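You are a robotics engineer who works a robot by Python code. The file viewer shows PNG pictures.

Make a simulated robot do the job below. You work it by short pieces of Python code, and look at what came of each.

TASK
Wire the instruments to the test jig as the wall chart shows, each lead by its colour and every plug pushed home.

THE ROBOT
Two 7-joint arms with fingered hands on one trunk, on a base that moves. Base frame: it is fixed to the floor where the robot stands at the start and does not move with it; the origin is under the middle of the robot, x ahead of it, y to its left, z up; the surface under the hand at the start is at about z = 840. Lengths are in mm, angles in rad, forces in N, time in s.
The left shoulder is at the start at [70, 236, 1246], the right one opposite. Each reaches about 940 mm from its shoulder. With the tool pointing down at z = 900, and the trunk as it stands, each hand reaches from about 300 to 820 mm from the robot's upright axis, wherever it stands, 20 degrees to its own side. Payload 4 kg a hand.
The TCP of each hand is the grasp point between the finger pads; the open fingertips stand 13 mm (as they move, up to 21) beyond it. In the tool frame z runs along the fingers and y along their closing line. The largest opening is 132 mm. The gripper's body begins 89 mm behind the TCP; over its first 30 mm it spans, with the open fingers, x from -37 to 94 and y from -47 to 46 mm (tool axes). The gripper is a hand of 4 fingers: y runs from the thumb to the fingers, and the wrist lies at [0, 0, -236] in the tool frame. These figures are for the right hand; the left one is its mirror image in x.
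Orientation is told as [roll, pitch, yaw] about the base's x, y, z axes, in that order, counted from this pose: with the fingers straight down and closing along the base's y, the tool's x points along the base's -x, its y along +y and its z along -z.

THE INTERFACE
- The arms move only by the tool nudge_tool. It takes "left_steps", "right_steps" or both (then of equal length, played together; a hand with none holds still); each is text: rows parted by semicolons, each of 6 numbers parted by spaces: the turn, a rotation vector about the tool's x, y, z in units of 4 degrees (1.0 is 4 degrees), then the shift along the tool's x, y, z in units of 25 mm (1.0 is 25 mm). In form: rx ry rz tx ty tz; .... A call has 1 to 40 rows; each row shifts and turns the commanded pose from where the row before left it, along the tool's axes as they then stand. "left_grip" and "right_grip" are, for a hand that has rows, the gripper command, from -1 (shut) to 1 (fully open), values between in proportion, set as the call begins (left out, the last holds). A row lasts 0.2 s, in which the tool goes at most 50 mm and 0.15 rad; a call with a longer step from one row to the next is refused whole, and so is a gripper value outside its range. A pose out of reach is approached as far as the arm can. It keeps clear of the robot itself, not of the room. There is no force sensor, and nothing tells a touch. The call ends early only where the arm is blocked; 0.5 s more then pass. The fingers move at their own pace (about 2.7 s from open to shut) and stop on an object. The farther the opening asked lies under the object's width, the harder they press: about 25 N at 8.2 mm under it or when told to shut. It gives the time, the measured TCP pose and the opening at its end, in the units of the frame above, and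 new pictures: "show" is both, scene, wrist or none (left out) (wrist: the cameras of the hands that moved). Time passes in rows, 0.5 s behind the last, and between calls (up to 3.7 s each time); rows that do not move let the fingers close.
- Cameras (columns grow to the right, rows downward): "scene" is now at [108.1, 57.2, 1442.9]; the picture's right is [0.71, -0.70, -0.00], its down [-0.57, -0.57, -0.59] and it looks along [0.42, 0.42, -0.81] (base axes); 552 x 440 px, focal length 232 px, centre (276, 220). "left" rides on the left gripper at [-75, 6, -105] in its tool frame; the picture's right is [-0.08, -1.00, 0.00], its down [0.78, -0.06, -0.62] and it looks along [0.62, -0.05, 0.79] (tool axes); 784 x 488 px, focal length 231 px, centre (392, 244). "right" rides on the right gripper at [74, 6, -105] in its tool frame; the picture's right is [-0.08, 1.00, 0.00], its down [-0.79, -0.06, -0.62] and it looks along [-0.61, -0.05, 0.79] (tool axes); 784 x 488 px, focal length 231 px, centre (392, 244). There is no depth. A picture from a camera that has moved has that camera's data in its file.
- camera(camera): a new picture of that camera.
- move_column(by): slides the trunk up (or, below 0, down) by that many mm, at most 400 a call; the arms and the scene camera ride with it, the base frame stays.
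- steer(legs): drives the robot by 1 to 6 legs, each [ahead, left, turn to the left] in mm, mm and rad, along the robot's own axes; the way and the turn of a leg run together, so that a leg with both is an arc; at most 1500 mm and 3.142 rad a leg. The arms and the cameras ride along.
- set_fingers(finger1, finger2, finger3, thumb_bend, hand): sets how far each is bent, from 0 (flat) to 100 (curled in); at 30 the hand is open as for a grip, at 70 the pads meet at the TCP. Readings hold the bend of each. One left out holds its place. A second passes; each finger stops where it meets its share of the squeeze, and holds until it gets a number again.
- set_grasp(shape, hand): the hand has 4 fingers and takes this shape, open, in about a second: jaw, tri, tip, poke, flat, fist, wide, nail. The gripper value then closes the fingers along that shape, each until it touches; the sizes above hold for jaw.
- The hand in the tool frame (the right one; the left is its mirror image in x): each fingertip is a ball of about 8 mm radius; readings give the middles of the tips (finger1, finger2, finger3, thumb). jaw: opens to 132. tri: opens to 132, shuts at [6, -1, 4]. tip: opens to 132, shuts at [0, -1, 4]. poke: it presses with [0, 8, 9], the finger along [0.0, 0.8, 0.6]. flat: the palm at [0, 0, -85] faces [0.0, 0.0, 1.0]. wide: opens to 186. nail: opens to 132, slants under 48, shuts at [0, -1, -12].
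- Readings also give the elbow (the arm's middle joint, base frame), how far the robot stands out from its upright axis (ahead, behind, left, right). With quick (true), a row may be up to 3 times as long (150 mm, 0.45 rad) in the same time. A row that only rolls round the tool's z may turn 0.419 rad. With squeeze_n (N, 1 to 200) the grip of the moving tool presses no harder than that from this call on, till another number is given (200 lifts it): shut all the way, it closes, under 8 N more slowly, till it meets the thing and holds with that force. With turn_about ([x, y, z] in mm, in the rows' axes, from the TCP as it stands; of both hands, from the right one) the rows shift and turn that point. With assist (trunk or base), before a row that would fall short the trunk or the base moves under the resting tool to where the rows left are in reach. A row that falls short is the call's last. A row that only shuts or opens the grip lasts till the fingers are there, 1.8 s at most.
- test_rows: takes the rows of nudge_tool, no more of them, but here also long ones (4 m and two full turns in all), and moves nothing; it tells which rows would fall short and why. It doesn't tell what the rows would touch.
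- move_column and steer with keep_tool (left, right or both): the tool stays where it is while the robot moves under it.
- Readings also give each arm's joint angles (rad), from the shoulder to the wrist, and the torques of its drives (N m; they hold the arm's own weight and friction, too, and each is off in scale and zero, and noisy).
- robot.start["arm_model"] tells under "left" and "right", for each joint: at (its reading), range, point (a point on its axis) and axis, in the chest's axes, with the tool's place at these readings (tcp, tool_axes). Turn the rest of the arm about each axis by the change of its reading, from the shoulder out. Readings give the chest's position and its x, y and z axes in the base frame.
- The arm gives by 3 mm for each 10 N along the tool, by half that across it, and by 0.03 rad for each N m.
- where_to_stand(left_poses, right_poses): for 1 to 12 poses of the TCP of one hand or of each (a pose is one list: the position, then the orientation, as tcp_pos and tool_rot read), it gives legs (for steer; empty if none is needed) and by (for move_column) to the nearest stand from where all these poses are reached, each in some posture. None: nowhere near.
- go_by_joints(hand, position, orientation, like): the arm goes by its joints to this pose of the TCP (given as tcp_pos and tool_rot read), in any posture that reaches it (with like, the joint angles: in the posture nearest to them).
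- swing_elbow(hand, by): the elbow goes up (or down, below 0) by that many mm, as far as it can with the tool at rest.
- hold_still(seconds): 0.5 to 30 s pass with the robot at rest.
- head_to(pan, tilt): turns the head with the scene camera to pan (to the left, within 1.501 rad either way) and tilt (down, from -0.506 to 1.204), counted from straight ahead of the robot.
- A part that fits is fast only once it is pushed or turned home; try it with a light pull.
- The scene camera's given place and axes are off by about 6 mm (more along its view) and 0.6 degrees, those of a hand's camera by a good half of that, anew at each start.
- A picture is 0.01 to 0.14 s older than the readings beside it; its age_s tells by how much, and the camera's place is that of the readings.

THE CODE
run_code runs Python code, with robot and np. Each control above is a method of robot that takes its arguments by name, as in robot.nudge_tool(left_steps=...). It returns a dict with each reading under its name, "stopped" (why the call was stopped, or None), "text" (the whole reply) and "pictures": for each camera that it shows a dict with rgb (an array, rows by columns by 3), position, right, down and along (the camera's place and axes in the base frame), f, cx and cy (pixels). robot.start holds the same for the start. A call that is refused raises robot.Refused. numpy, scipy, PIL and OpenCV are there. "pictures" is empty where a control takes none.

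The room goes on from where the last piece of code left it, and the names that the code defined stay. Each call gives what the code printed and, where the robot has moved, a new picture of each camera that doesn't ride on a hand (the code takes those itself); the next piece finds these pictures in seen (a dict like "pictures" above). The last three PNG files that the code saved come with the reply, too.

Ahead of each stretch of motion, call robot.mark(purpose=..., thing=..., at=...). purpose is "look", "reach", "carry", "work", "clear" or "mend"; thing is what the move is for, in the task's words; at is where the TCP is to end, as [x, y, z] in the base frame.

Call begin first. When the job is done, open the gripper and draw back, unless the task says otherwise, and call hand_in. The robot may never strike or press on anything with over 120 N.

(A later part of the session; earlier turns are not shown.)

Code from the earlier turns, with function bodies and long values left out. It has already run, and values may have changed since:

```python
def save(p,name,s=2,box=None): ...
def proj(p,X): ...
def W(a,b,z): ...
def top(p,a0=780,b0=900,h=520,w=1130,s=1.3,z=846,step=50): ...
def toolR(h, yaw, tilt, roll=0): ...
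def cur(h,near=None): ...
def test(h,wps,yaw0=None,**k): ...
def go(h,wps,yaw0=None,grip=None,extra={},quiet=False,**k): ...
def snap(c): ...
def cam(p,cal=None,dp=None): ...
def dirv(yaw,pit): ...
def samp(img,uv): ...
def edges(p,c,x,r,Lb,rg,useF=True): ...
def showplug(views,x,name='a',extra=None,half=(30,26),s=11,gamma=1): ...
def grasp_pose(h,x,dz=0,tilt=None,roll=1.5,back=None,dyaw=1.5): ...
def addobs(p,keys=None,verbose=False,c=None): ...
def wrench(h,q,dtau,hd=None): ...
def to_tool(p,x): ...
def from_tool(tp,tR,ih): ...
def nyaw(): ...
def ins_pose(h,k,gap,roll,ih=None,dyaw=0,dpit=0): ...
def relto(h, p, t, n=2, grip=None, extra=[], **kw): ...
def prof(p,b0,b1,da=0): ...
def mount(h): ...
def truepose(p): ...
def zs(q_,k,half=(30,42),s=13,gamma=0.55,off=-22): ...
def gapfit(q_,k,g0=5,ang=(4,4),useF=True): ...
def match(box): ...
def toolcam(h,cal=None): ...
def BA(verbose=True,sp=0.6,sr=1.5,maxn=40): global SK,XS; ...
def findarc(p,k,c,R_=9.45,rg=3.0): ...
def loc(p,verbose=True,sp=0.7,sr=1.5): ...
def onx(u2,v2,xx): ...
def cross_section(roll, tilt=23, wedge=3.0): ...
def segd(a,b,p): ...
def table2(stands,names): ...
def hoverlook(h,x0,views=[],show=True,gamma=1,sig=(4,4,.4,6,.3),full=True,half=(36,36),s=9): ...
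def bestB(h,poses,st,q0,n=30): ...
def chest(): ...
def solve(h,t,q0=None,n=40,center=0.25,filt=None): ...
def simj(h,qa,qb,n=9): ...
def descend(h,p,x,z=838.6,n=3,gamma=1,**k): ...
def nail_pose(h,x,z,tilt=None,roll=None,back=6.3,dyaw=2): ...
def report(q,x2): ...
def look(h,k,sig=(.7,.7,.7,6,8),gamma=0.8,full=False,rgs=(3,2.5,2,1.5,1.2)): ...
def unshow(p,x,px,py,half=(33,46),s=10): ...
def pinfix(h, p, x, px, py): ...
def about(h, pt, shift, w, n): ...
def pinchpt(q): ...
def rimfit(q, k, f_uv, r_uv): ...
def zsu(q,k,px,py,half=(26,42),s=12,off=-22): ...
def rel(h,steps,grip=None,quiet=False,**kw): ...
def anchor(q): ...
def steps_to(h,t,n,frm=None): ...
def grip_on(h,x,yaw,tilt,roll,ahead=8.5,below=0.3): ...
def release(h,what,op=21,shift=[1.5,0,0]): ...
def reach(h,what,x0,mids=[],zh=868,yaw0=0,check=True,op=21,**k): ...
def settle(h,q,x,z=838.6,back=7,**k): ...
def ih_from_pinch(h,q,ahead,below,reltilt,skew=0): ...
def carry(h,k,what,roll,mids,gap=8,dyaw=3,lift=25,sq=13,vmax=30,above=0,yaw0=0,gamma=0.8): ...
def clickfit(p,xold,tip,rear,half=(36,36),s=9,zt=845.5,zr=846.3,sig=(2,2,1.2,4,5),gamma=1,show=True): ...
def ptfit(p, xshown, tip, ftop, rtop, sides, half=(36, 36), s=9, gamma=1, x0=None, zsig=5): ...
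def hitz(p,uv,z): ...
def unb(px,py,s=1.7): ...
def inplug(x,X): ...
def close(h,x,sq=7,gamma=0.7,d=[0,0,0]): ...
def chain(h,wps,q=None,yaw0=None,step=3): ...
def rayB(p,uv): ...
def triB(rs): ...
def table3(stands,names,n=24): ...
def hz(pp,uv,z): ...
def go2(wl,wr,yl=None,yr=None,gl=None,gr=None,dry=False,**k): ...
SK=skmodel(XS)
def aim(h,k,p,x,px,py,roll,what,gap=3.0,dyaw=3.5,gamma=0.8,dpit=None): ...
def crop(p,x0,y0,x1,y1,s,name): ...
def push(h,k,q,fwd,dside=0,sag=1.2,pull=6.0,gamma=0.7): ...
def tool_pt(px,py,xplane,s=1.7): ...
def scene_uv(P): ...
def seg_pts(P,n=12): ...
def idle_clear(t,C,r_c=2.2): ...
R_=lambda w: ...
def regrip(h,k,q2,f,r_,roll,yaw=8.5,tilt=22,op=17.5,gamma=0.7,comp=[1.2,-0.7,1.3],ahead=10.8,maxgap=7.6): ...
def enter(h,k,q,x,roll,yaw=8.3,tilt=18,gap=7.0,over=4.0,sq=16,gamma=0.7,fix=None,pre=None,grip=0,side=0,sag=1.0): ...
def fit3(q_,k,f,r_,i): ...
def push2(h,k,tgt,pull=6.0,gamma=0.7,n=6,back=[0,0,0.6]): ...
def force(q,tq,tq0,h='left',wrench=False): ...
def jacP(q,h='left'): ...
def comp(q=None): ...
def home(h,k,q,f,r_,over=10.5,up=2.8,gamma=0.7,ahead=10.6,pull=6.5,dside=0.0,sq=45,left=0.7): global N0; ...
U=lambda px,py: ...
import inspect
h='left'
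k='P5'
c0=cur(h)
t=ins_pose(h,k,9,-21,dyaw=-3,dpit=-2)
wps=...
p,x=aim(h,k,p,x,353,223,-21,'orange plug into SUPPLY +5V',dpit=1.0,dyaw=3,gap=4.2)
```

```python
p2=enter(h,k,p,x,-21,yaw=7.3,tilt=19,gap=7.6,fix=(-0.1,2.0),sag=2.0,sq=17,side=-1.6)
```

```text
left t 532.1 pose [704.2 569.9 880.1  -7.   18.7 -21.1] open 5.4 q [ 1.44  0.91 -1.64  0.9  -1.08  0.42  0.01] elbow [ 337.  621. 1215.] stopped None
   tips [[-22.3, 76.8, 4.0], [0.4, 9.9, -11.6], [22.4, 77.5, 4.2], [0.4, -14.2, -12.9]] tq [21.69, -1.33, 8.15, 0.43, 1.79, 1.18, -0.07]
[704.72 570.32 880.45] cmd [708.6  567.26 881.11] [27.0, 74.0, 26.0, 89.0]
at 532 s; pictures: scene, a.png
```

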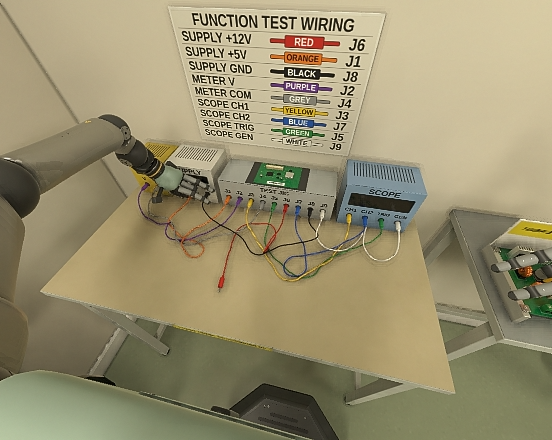

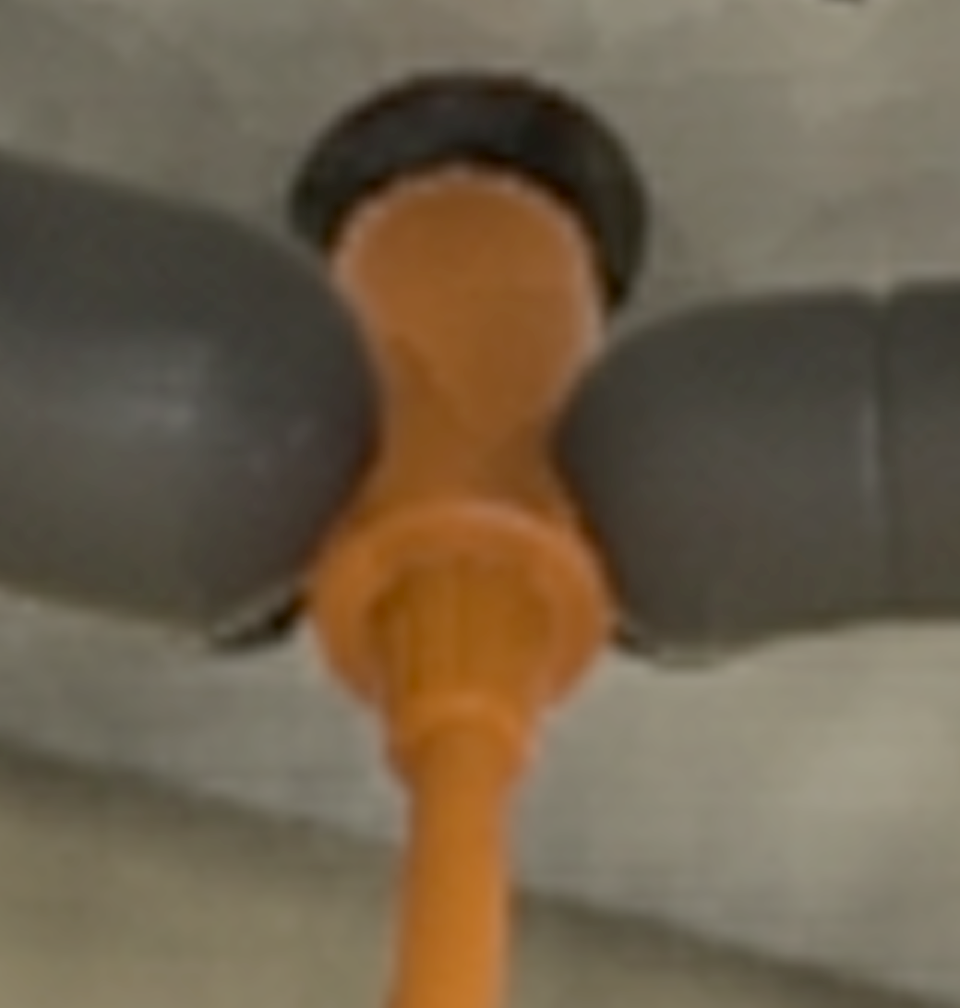

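```python
p4=regrip(h,k,p2,(466,172),(465,511),-21)
```

```text
gap 4.7 yaw -2.0 pitch 1.1 res [-0.06 -0.    0.    0.  ]
true [704.72 570.32 880.45] plug [710.78 572.91 884.46  -1.96   1.11] ahead of pinch 8.9 side 0.4 below 7.3 skew -4.2 rel tilt 15.9
left t 534.0 pose [702.5 566.4 874.3  -8.5  21.6 -21.1] open 17.6 q [ 1.4   0.97 -1.59  1.01 -1.01  0.39  0.04] elbow [ 320.  638. 1208.] stopped None
   tips [[-22.8, 97.6, -7.5], [0.0, 16.1, -10.9], [22.5, 102.8, -12.4], [0.4, -18.6, -12.9]] tq [18.09, 2.37, 6.65, 0.18, 0.49, 0.38, 0.05]
true [702.65 566.28 875.32] miss [ 1.07  1.11 -0.72]
at 534 s; pictures: scene, a.png
```

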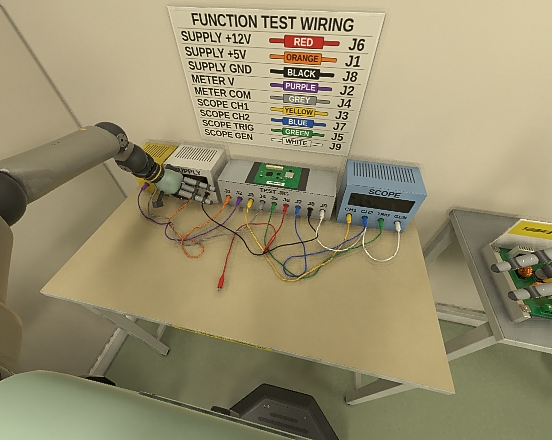

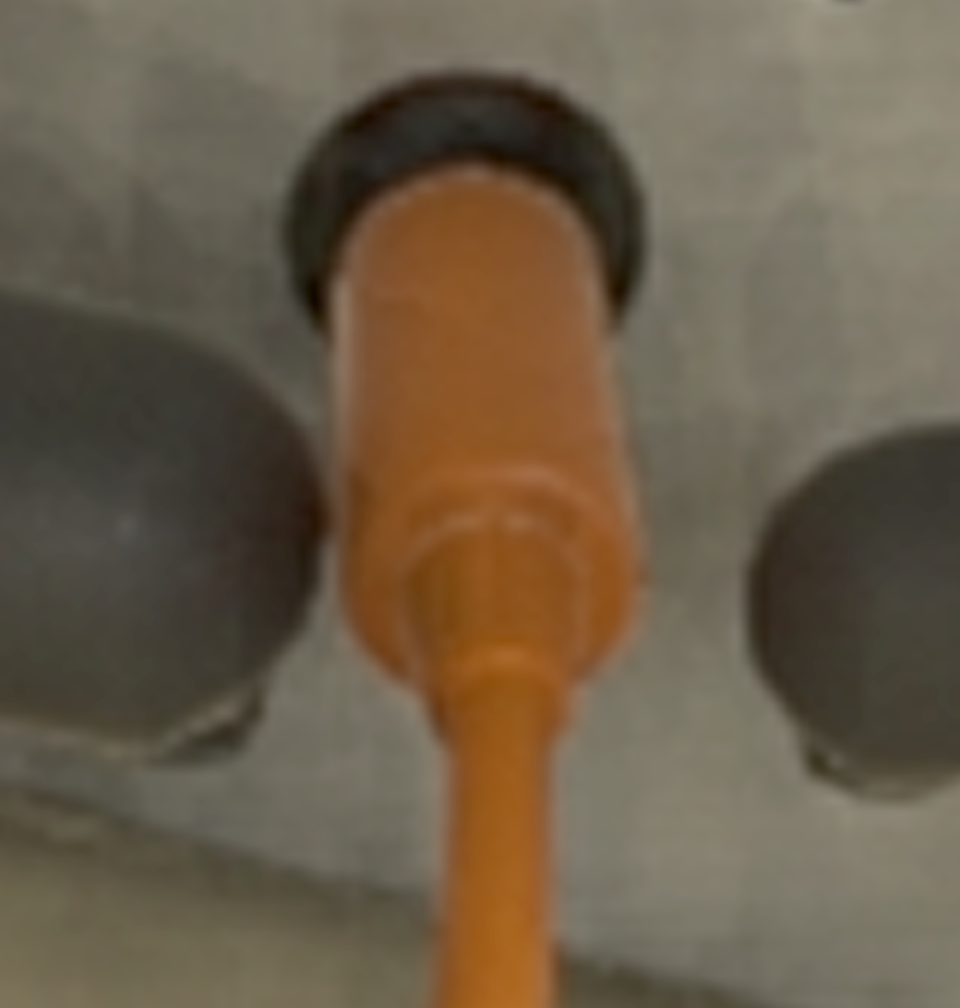

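```python
p6,p8=home(h,k,p4,(470,168),(495,473),ahead=10.8,dside=-2.0,over=12.5,up=2.2,pull=6)
```

```text
gap 4.1 yaw -0.0 pitch 1.5 res [-0.08  0.    0.   -0.  ]
true [702.65 566.28 875.32] plug [711.33 572.31 884.35  -0.03   1.51] ahead of pinch 12.2 side -1.5 below 1.0 skew -7.2 rel tilt 17.2
fix [ 1.6   1.48 -0.09]
held at [703.29 568.18 875.6 ] wanted [704.25 567.76 875.23] [15.0, 74.0, 1.0, 91.0]
pushed to [711.24 568.12 874.  ] cmd [721.69 565.97 877.8 ] advance 8.0 of 5.9 [15.0, 74.0, 1.0, 91.0] force [20.3  1.   2.1]
pulled [708.96 568.1  874.6 ] force [-4.7 -1.  -0.9]
at 540 s; pictures: scene, a.png
```

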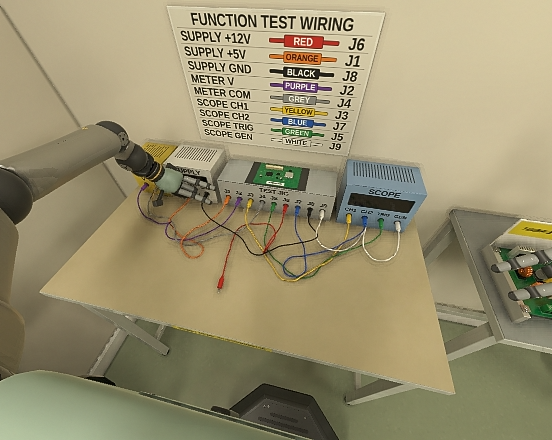

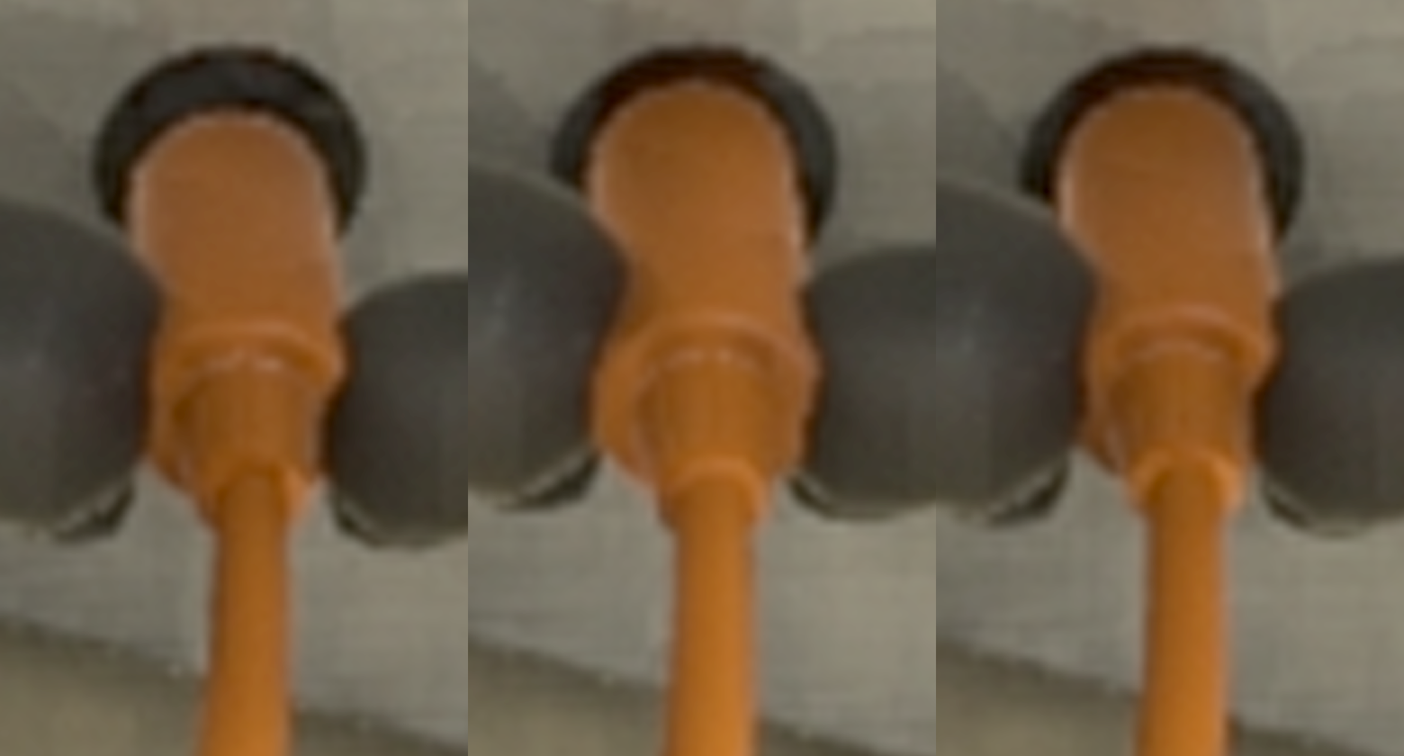

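```python
ps=snap('scene');save(top(ps,a0=780,b0=850,h=420,w=750,s=2.0),'a',1)
crop(ps,130,170,350,310,6,'b')
```

```text
at 540 s; pictures: a.png, b.png
```

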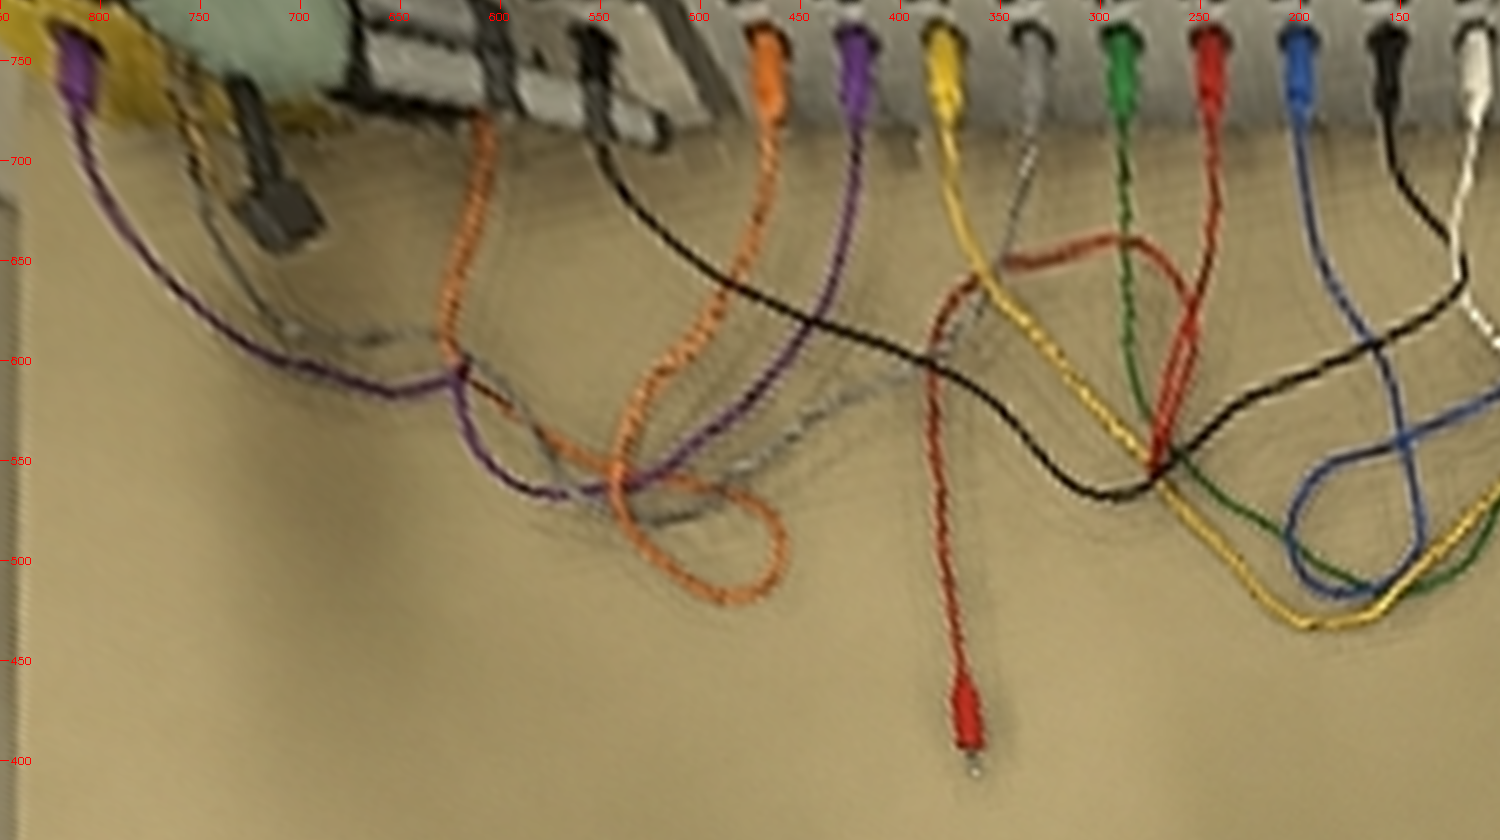

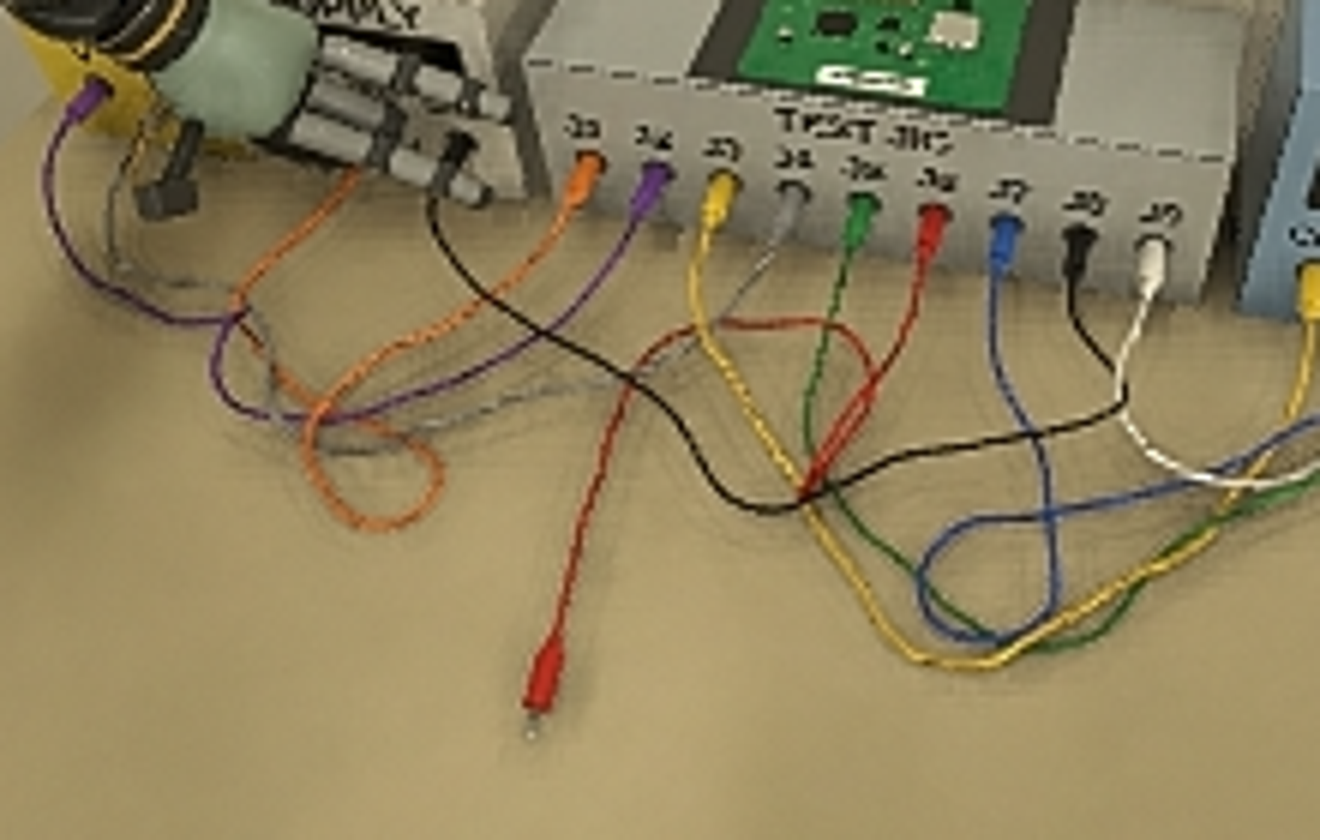

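```python
x0=np.array([427,366,846.3,-175,0]);c0=cur(h)
hv=nail_pose(h,x0,878,tilt=16,roll=3.5,dyaw=4);g=nail_pose(h,x0,838.6,tilt=16,roll=3.5,dyaw=5);print(hv,g)
wps=[c0+[-24,0,42,0,-2,1],[600,500,950,-50,18,-12],[480,400,935,-140,16,-5],hv]
chain(h,wps+[g],step=3)
r=test(h,wps+[g],wmax=0.146)
```

```text
[ 430.08  367.87  878.   -179.     16.     -3.5 ] [ 430.11  367.92  838.6  -180.     16.     -3.5 ]
[696. 569. 896.  -9.  21. -21.] [ 1.49  0.99 -1.69  1.04 -1.02  0.42  0.06] 0.44 [ 320.  640. 1226.]
[644. 536. 932. -29.  19. -16.] [ 1.75  1.03 -1.96  1.28 -1.08  0.5  -0.11] 0.38 [ 306.  650. 1272.]
[601. 501. 946. -51.  18. -12.] [ 1.89  1.02 -2.08  1.44 -1.14  0.52 -0.38] 0.32 [ 303.  648. 1295.]
[568. 473. 946. -74.  17. -10.] [ 1.94  0.97 -2.15  1.53 -1.19  0.55 -0.69] 0.28 [ 313.  638. 1309.]
[537. 448. 942. -97.  17.  -8.] [ 1.97  0.92 -2.2   1.62 -1.21  0.55 -0.99] 0.25 [ 325.  626. 1321.]
[ 507.  422.  938. -120.   16.   -7.] [ 2.    0.86 -2.23  1.73 -1.23  0.53 -1.25] 0.24 [ 336.  612. 1331.]
[ 476.  398.  928. -143.   16.   -5.] [ 2.    0.8  -2.24  1.85 -1.22  0.47 -1.5 ] 0.24 [ 349.  597. 1337.]
[ 447.  378.  897. -166.   16.   -4.] [ 1.94  0.72 -2.24  1.94 -1.2   0.37 -1.75] 0.26 [ 370.  576. 1328.]
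[ 430.  368.  839. -180.   16.   -4.] [ 1.78  0.66 -2.22  1.93 -1.18  0.22 -1.93] 0.29 [ 391.  558. 1289.]
24 rows
every row is in reach
left fingertips at the last pose, as now bent (base frame): [[277.0, 577.0, 841.0], [285.0, 496.0, 852.0], [234.0, 576.0, 865.0], [294.0, 473.0, 853.0]]
at 540 s; pictures: scene
```

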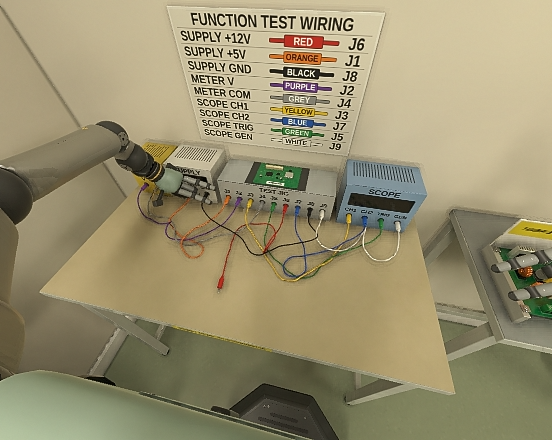

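```python
release(h,'orange plug in SUPPLY +5V',op=18,shift=[3.8,0,0])
c0=cur(h)
robot.mark(purpose='reach',thing='red lead, free plug',at=W(*g[:3]).tolist())
go(h,[c0+[-24,0,42,0,-2,1],[600,500,950,-50,18,-12],[480,400,935,-140,16,-5],hv],grip=19,wmax=0.146)
p,x=hoverlook(h,x0,sig=(6,6,.4,8,.3))
```

```text
left t 547.3 pose [ 431.1  366.1  879.8 -178.6   16.1   -3.6] open 19.3 q [ 1.85  0.69 -2.16  1.98 -1.26  0.28 -1.89] elbow [ 377.  569. 1308.] stopped None
   tips [[-22.9, 103.4, -13.4], [0.1, 17.5, -10.4], [23.2, 103.5, -12.7], [-0.6, -19.0, -13.1]] tq [15.71, -0.8, 5.9, -0.23, -0.19, 0.21, 0.01]
loc [0. 0. 0. 0. 0. 0.] {}
plug [ 428.38  365.43  847.05 -173.58    0.18] [0.29 0.03 0.29 0.19 0.29] vs guess [ 1.38 -0.57  0.75  1.42  0.18]
at 547 s; pictures: scene, a.png, b.png
```

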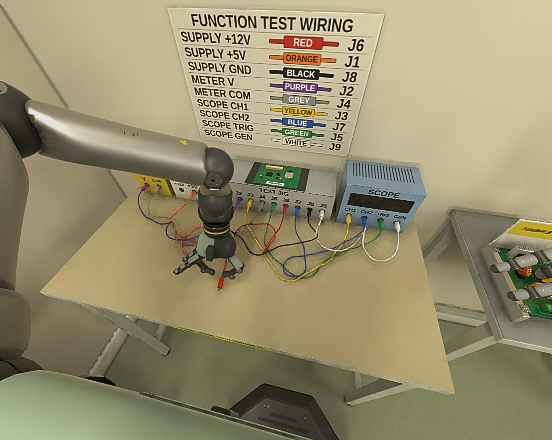

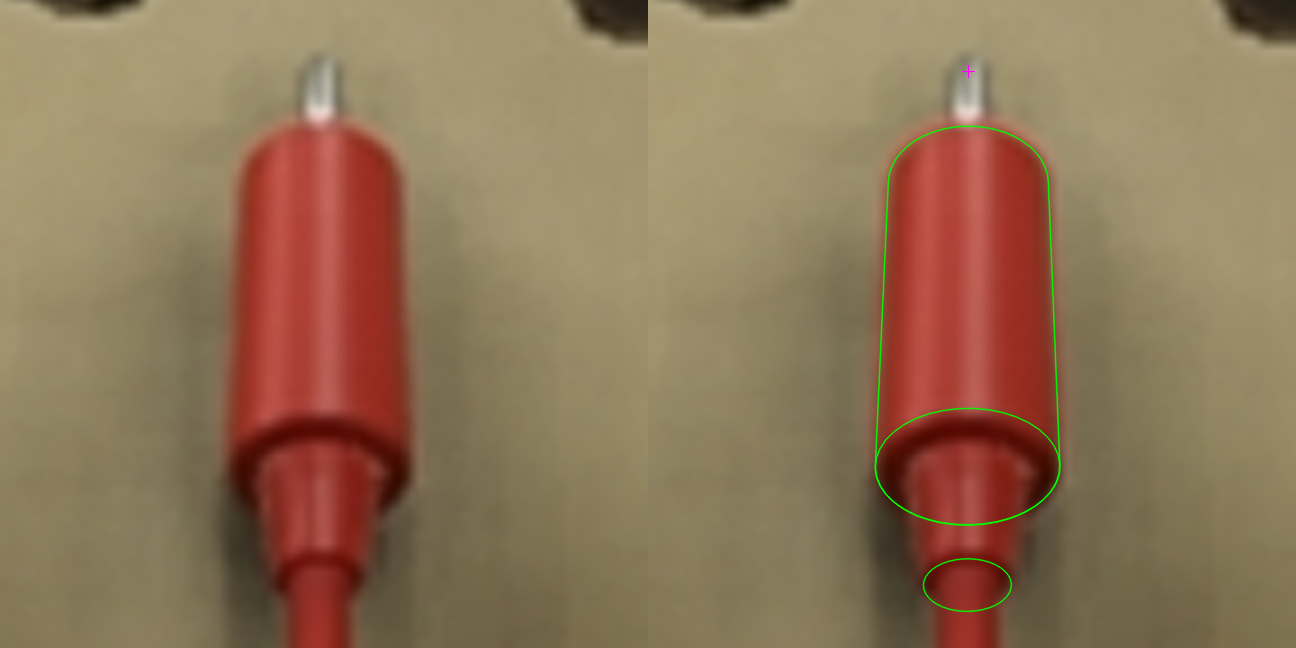

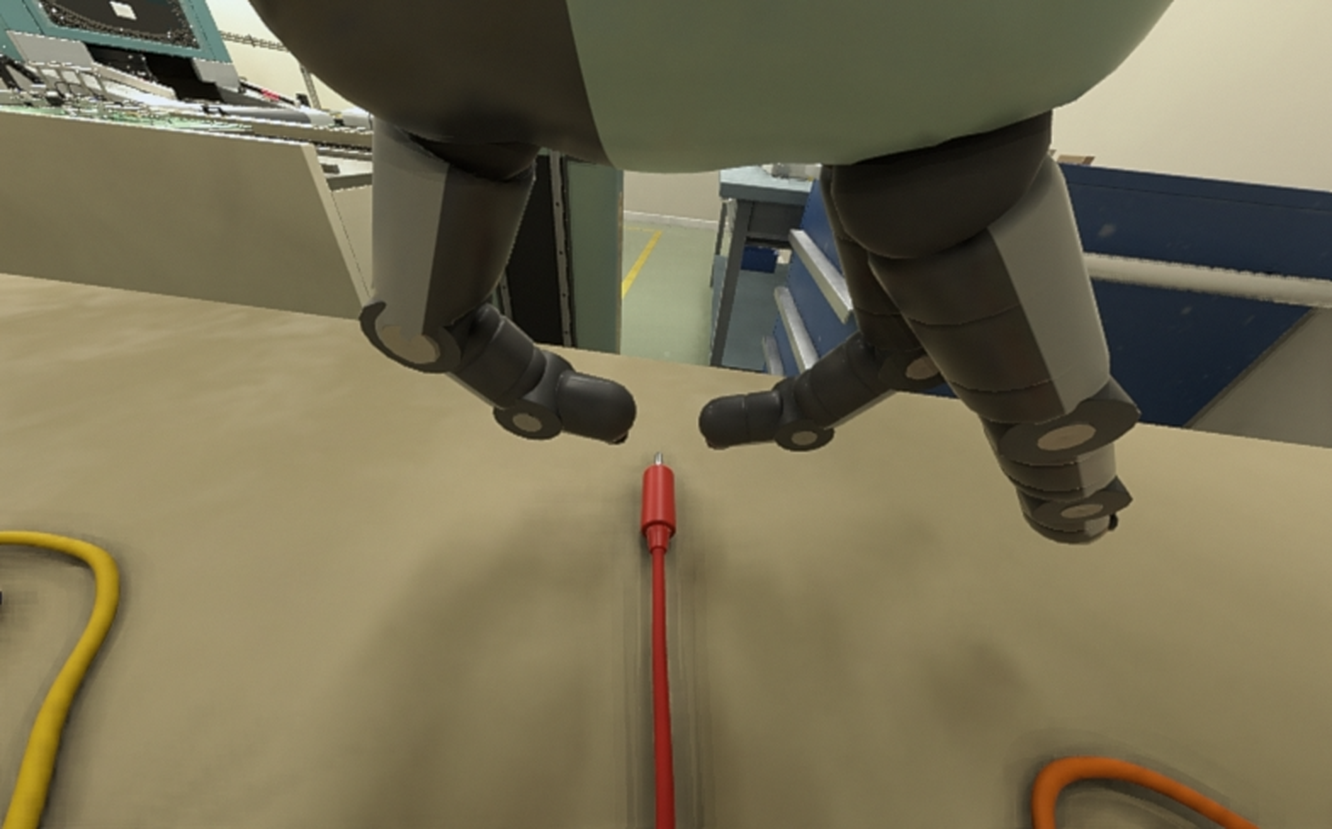

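```python
q_,x2=descend(h,p,x,z=838.6,back=7.6,dyaw=6,tilt=16,roll=3.3)
```

```text
delta [  2.37   2.06 -42.28] [-0.26 -0.2  -1.05]
left t 548.4 pose [ 433.7  369.   836.8 -180.    16.    -3.3] open 19.6 q [ 1.78  0.66 -2.21  1.92 -1.19  0.23 -1.94] elbow [ 390.  562. 1286.] stopped None
   tips [[-22.9, 103.4, -13.4], [0.1, 17.5, -10.4], [23.2, 103.5, -12.7], [-0.5, -17.5, -14.1]] tq [14.87, -0.3, 5.02, -0.82, -0.08, -0.5, -0.01]
true [436.03 368.24 838.33] plug [ 431.55  366.61  847.1  -173.81    0.2 ] ahead of pinch 8.2 side -1.0 below 3.0 skew -6.3
at 548 s; pictures: scene, a.png
```

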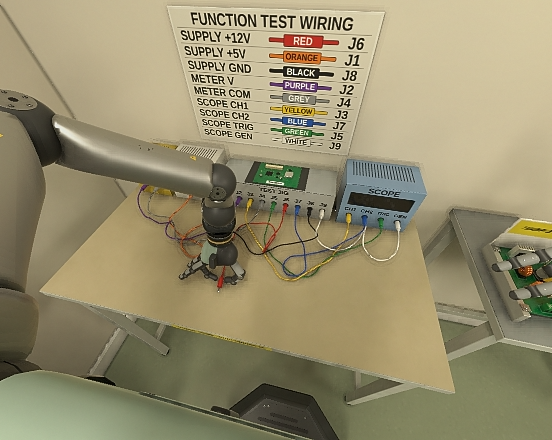

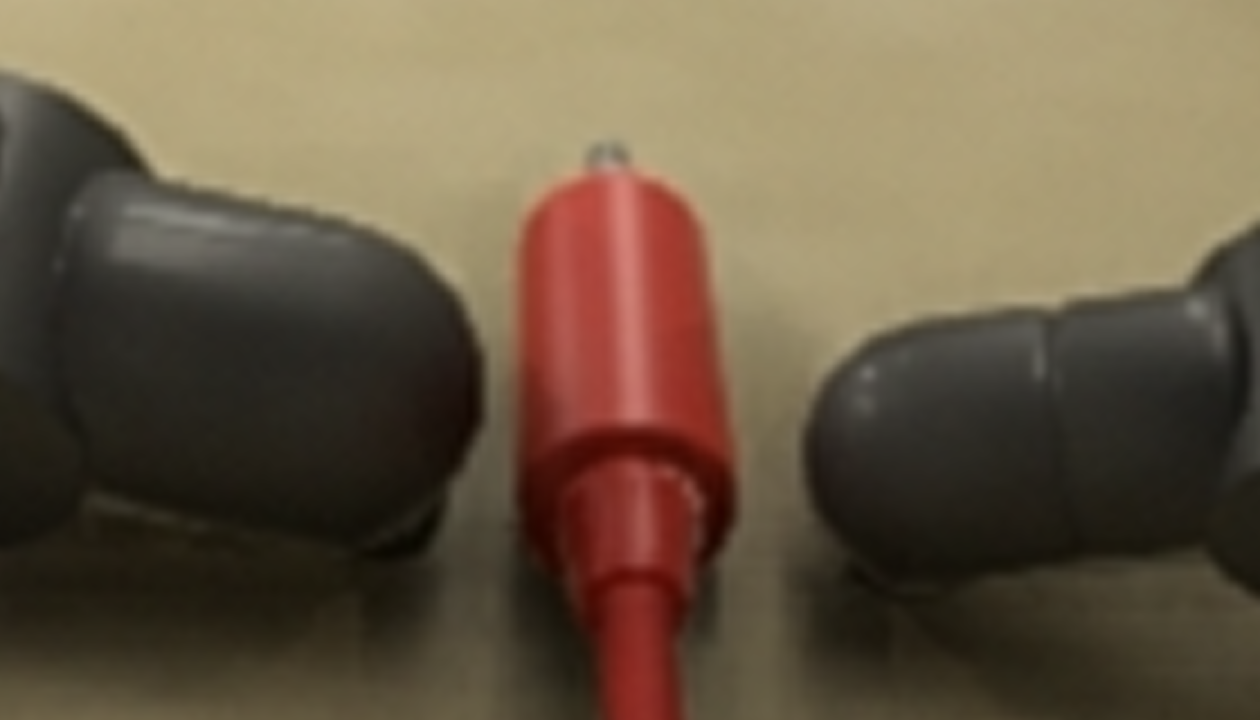

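```python
q_,x=close(h,x2,d=[-1.2,-0.6,0.6],gamma=0.9)
```

```text
left t 549.3 pose [ 433.2  368.4  839.2 -179.9   15.8   -3.3] open 9.2 q [ 1.78  0.66 -2.21  1.93 -1.19  0.22 -1.94] elbow [ 388.  558. 1286.] stopped None
   tips [[-22.5, 103.3, -11.9], [0.7, 11.7, -10.5], [23.7, 103.8, -11.6], [-0.2, -14.5, -12.8]] tq [14.35, -0.44, 4.77, -0.12, -0.38, 0.03, -0.04]
true [433.6  368.12 838.66] plug [ 430.01  365.9   847.03 -173.62   -0.54] ahead of pinch 6.6 side -0.4 below 2.8 skew -6.4 rel tilt 15.9
at 549 s; pictures: scene, a.png
```

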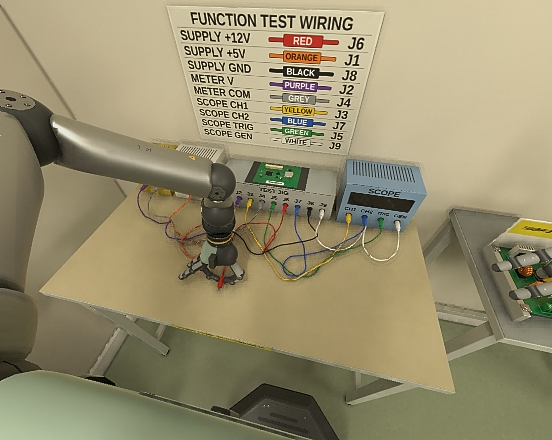

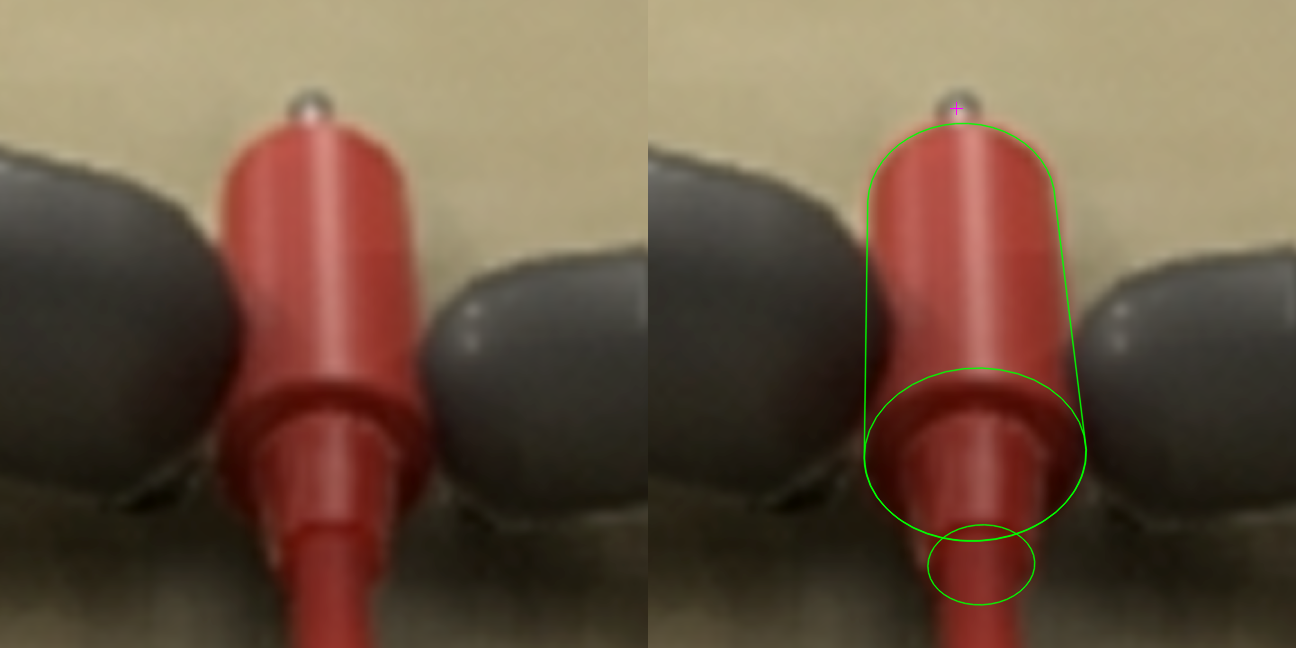

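```python
ps=snap('scene');crop(ps,170,230,260,305,13,'a')
save(q_['rgb'][::-1,::-1],'b',1.7)
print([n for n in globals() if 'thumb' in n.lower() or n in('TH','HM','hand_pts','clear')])
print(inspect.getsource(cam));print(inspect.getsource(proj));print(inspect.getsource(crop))
```

```text
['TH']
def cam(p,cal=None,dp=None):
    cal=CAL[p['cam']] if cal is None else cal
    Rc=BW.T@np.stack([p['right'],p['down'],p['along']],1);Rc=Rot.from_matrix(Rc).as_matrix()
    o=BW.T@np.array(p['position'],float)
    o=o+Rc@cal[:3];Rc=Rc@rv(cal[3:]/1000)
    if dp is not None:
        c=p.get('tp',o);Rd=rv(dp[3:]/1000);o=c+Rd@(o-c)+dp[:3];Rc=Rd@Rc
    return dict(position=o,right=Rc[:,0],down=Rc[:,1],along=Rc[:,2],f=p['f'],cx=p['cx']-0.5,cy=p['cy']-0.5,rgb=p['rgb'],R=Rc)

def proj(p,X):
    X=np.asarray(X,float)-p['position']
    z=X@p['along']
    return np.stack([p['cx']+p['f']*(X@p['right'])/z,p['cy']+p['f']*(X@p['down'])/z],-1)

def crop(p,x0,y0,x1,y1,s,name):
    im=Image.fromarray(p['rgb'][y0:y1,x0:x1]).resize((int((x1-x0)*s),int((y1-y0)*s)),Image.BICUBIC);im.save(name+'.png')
at 549 s; pictures: a.png, b.png
```

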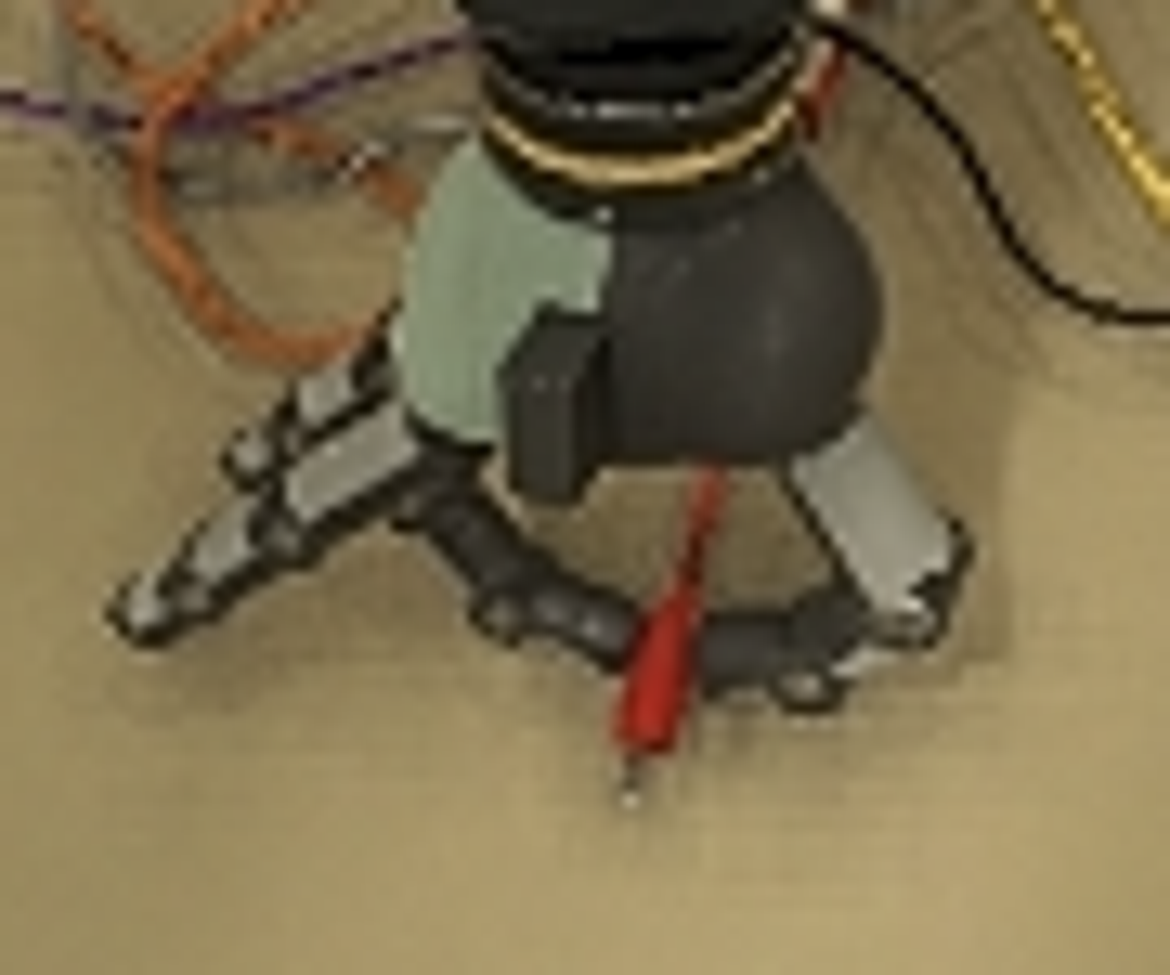

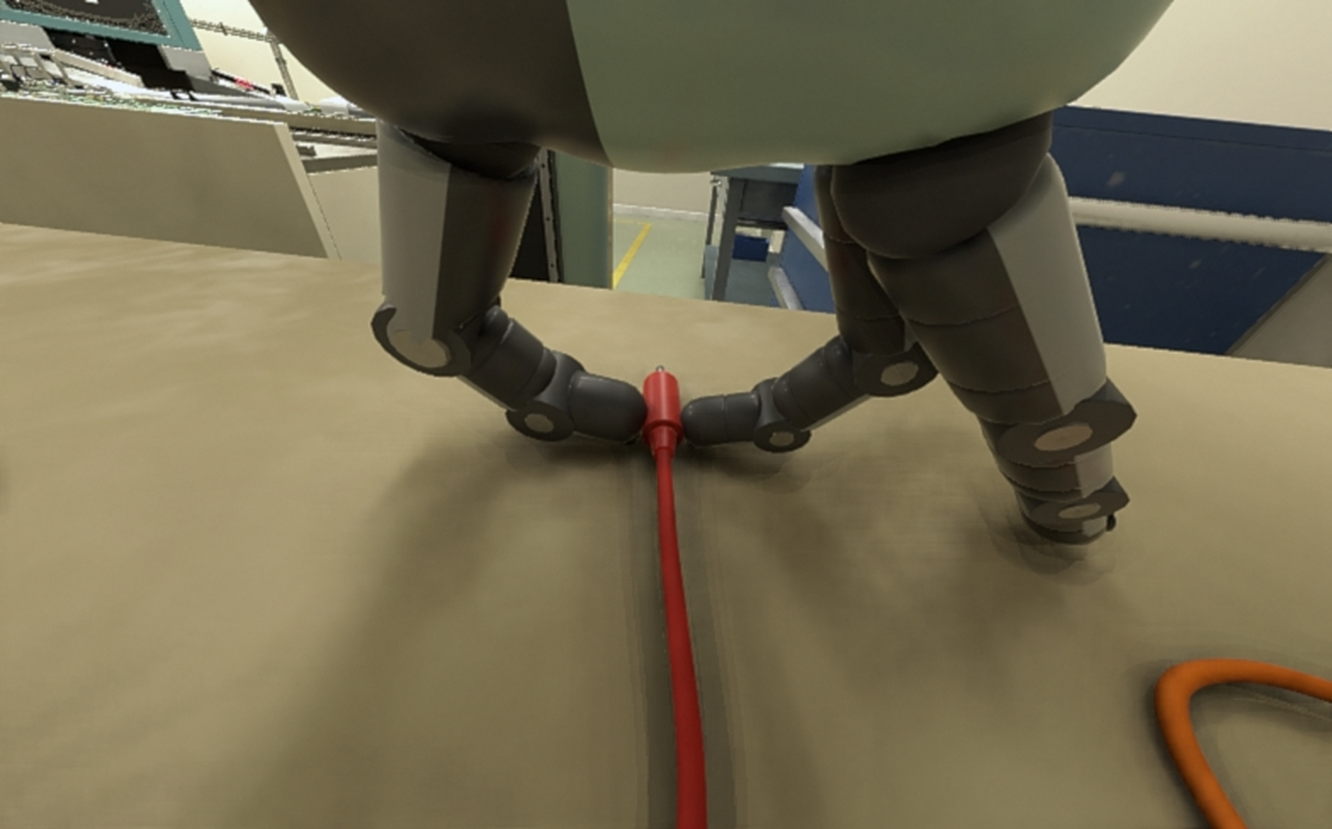

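```python
c=cam(q_,dp=q_['dp']);tp,tR=truepose(q_)
def onx(px,py,xp):
    u=783-(px/1.7-0.2);v=487-(py/1.7-0.2)
    r=c['R']@np.array([(u-c['cx'])/c['f'],(v-c['cy'])/c['f'],1]);o=tR.T@(c['position']-tp);r=tR.T@r
    return o+r*(xp-o[0])/r[0]
J={}
for n,(px,py,xp) in dict(tb=(422,351,-11),tb_edge=(372,322,-11),ts=(540,424,-10),ts_e=(507,420,-10),fs=(782,440,-9),fs_e=(812,435,-9),fb=(898,373,-10)).items():
    J[n]=onx(px,py,xp);print(n,J[n])
for roll in (-21,-18,-15,-12):
    t=grip_on(h,np.r_[SK['P12']-dirv(nyaw(),0)*13.25,nyaw(),0],-8.6,22,roll,ahead=10.8,below=1.2);R=toolR(h,*t[3:])
    out=[]
    for n,rad,s in (('tb',12,'COM'),('fs',9,'P5'),('fb',11,'P5')):
        P=t[:3]+R@(J[n]*[0,1,1]);out.append((n,np.round(P),round(np.linalg.norm((P-SK[s])[1:])-rad-6.2,1)))
    m=t[:3]+R@((J['fs']*0.6+J['fb']*0.4)*[0,1,1]);out.append(round(np.linalg.norm((m-SK['P5'])[1:])-9-6.2,1))
    print(roll,out)
```

```text
tb [-11.   -55.38 -43.67]
tb_edge [-11.   -62.52 -51.51]
ts [-10.   -35.02 -16.43]
ts_e [-10.   -44.28 -17.34]
fs [ -9.    33.38 -14.8 ]
fs_e [ -9.    40.73 -18.06]
fb [-10.    51.43 -44.17]
-21 [('tb', array([703., 685., 894.]), np.float64(11.0)), ('fs', array([700., 592., 901.]), np.float64(10.0)), ('fb', array([688., 586., 933.]), np.float64(32.7)), np.float64(18.3)]
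-18 [('tb', array([703., 684., 897.]), np.float64(12.6)), ('fs', array([700., 591., 899.]), np.float64(8.4)), ('fb', array([687., 584., 931.]), np.float64(30.1)), np.float64(16.1)]
-15 [('tb', array([703., 684., 900.]), np.float64(14.6)), ('fs', array([699., 590., 897.]), np.float64(6.9)), ('fb', array([687., 582., 928.]), np.float64(27.4)), np.float64(13.8)]
-12 [('tb', array([703., 683., 903.]), np.float64(16.8)), ('fs', array([699., 590., 896.]), np.float64(5.5)), ('fb', array([687., 580., 926.]), np.float64(24.7)), np.float64(11.5)]
at 549 s; pictures: none, as the robot has not moved
```

```python
k='P12';c0=cur(h,-180)
t=ins_pose(h,k,10,-20,dyaw=-3,dpit=-2);print(t,c0)
wps=[c0+[0,0,8,0,0,0],c0+[3,0,28,0,0,0],[475,375,960,-145,16,-6],[515,410,1005,-85,16,-11],[555,490,995,-30,16,-16]]
rest=[[610,590,945,-10,16,-19],t+[-30,0,20,0,0,0],t]
chain(h,wps+rest,yaw0=-180,step=4)
r=test(h,wps+rest,yaw0=-180,vmax=28,wmax=0.146)
if 'every row' in r['text']:
    robot.mark(purpose='carry',thing='red lead to SUPPLY +12V',at=W(*t[:3]).tolist())
    go(h,wps,yaw0=-180,grip=0,extra=dict(squeeze_n=13),vmax=28,wmax=0.146)
    pl=snap(h);save(pl['rgb'][::-1,::-1],'b',1.7)
    ps=snap('scene');crop(ps,130,150,370,310,5,'a')
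```

```text
[688.98 620.14 878.32 -10.01  16.19 -20.  ] [ 433.25  368.42  839.2  -179.87   15.84   -3.25]
[ 436.  368.  864. -180.   16.   -3.] [ 1.85  0.67 -2.23  1.94 -1.2   0.28 -1.93] 0.27 [ 383.  559. 1307.]
[ 470.  374.  946. -150.   16.   -6.] [ 2.05  0.72 -2.25  1.88 -1.22  0.52 -1.53] 0.25 [ 357.  573. 1357.]
[ 492.  390.  979. -120.   16.   -8.] [ 2.11  0.8  -2.25  1.82 -1.23  0.61 -1.12] 0.24 [ 333.  596. 1362.]
[ 512.  409. 1000.  -89.   16.  -11.] [ 2.14  0.92 -2.22  1.78 -1.23  0.62 -0.69] 0.23 [ 307.  624. 1354.]
[ 534.  448. 1000.  -59.   16.  -13.] [ 2.11  1.06 -2.16  1.74 -1.23  0.55 -0.3 ] 0.24 [ 275.  655. 1329.]
[560. 500. 989. -29.  16. -16.] [ 2.03  1.21 -2.06  1.69 -1.2   0.43  0.08] 0.27 [ 243.  679. 1299.]
[643. 610. 913. -10.  16. -20.] [ 1.73  1.06 -2.02  1.11 -1.04  0.56  0.04] 0.43 [ 295.  654. 1262.]
[689. 620. 878. -10.  16. -20.] [ 1.59  0.83 -2.09  0.71 -0.95  0.77 -0.01] 0.47 [ 356.  602. 1235.]
28 rows
every row is in reach
left fingertips at the last pose, as now bent (base frame): [[437.0, 712.0, 917.0], [446.0, 802.0, 890.0], [480.0, 723.0, 929.0], [441.0, 828.0, 883.0]]
left t 553.9 pose [552.7 491.3 992.4 -30.2  15.9 -16.1] open 7.3 q [ 2.01  1.23 -2.02  1.75 -1.22  0.41  0.1 ] elbow [ 238.  684. 1297.] stopped None
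   tips [[-23.1, 78.1, 3.8], [-0.5, 10.8, -10.4], [22.6, 78.2, 3.6], [-0.4, -13.3, -13.4]] tq [13.04, -4.85, 7.59, -1.12, 0.36, 0.45, 0.01]
at 554 s; pictures: scene, b.png, a.png
```

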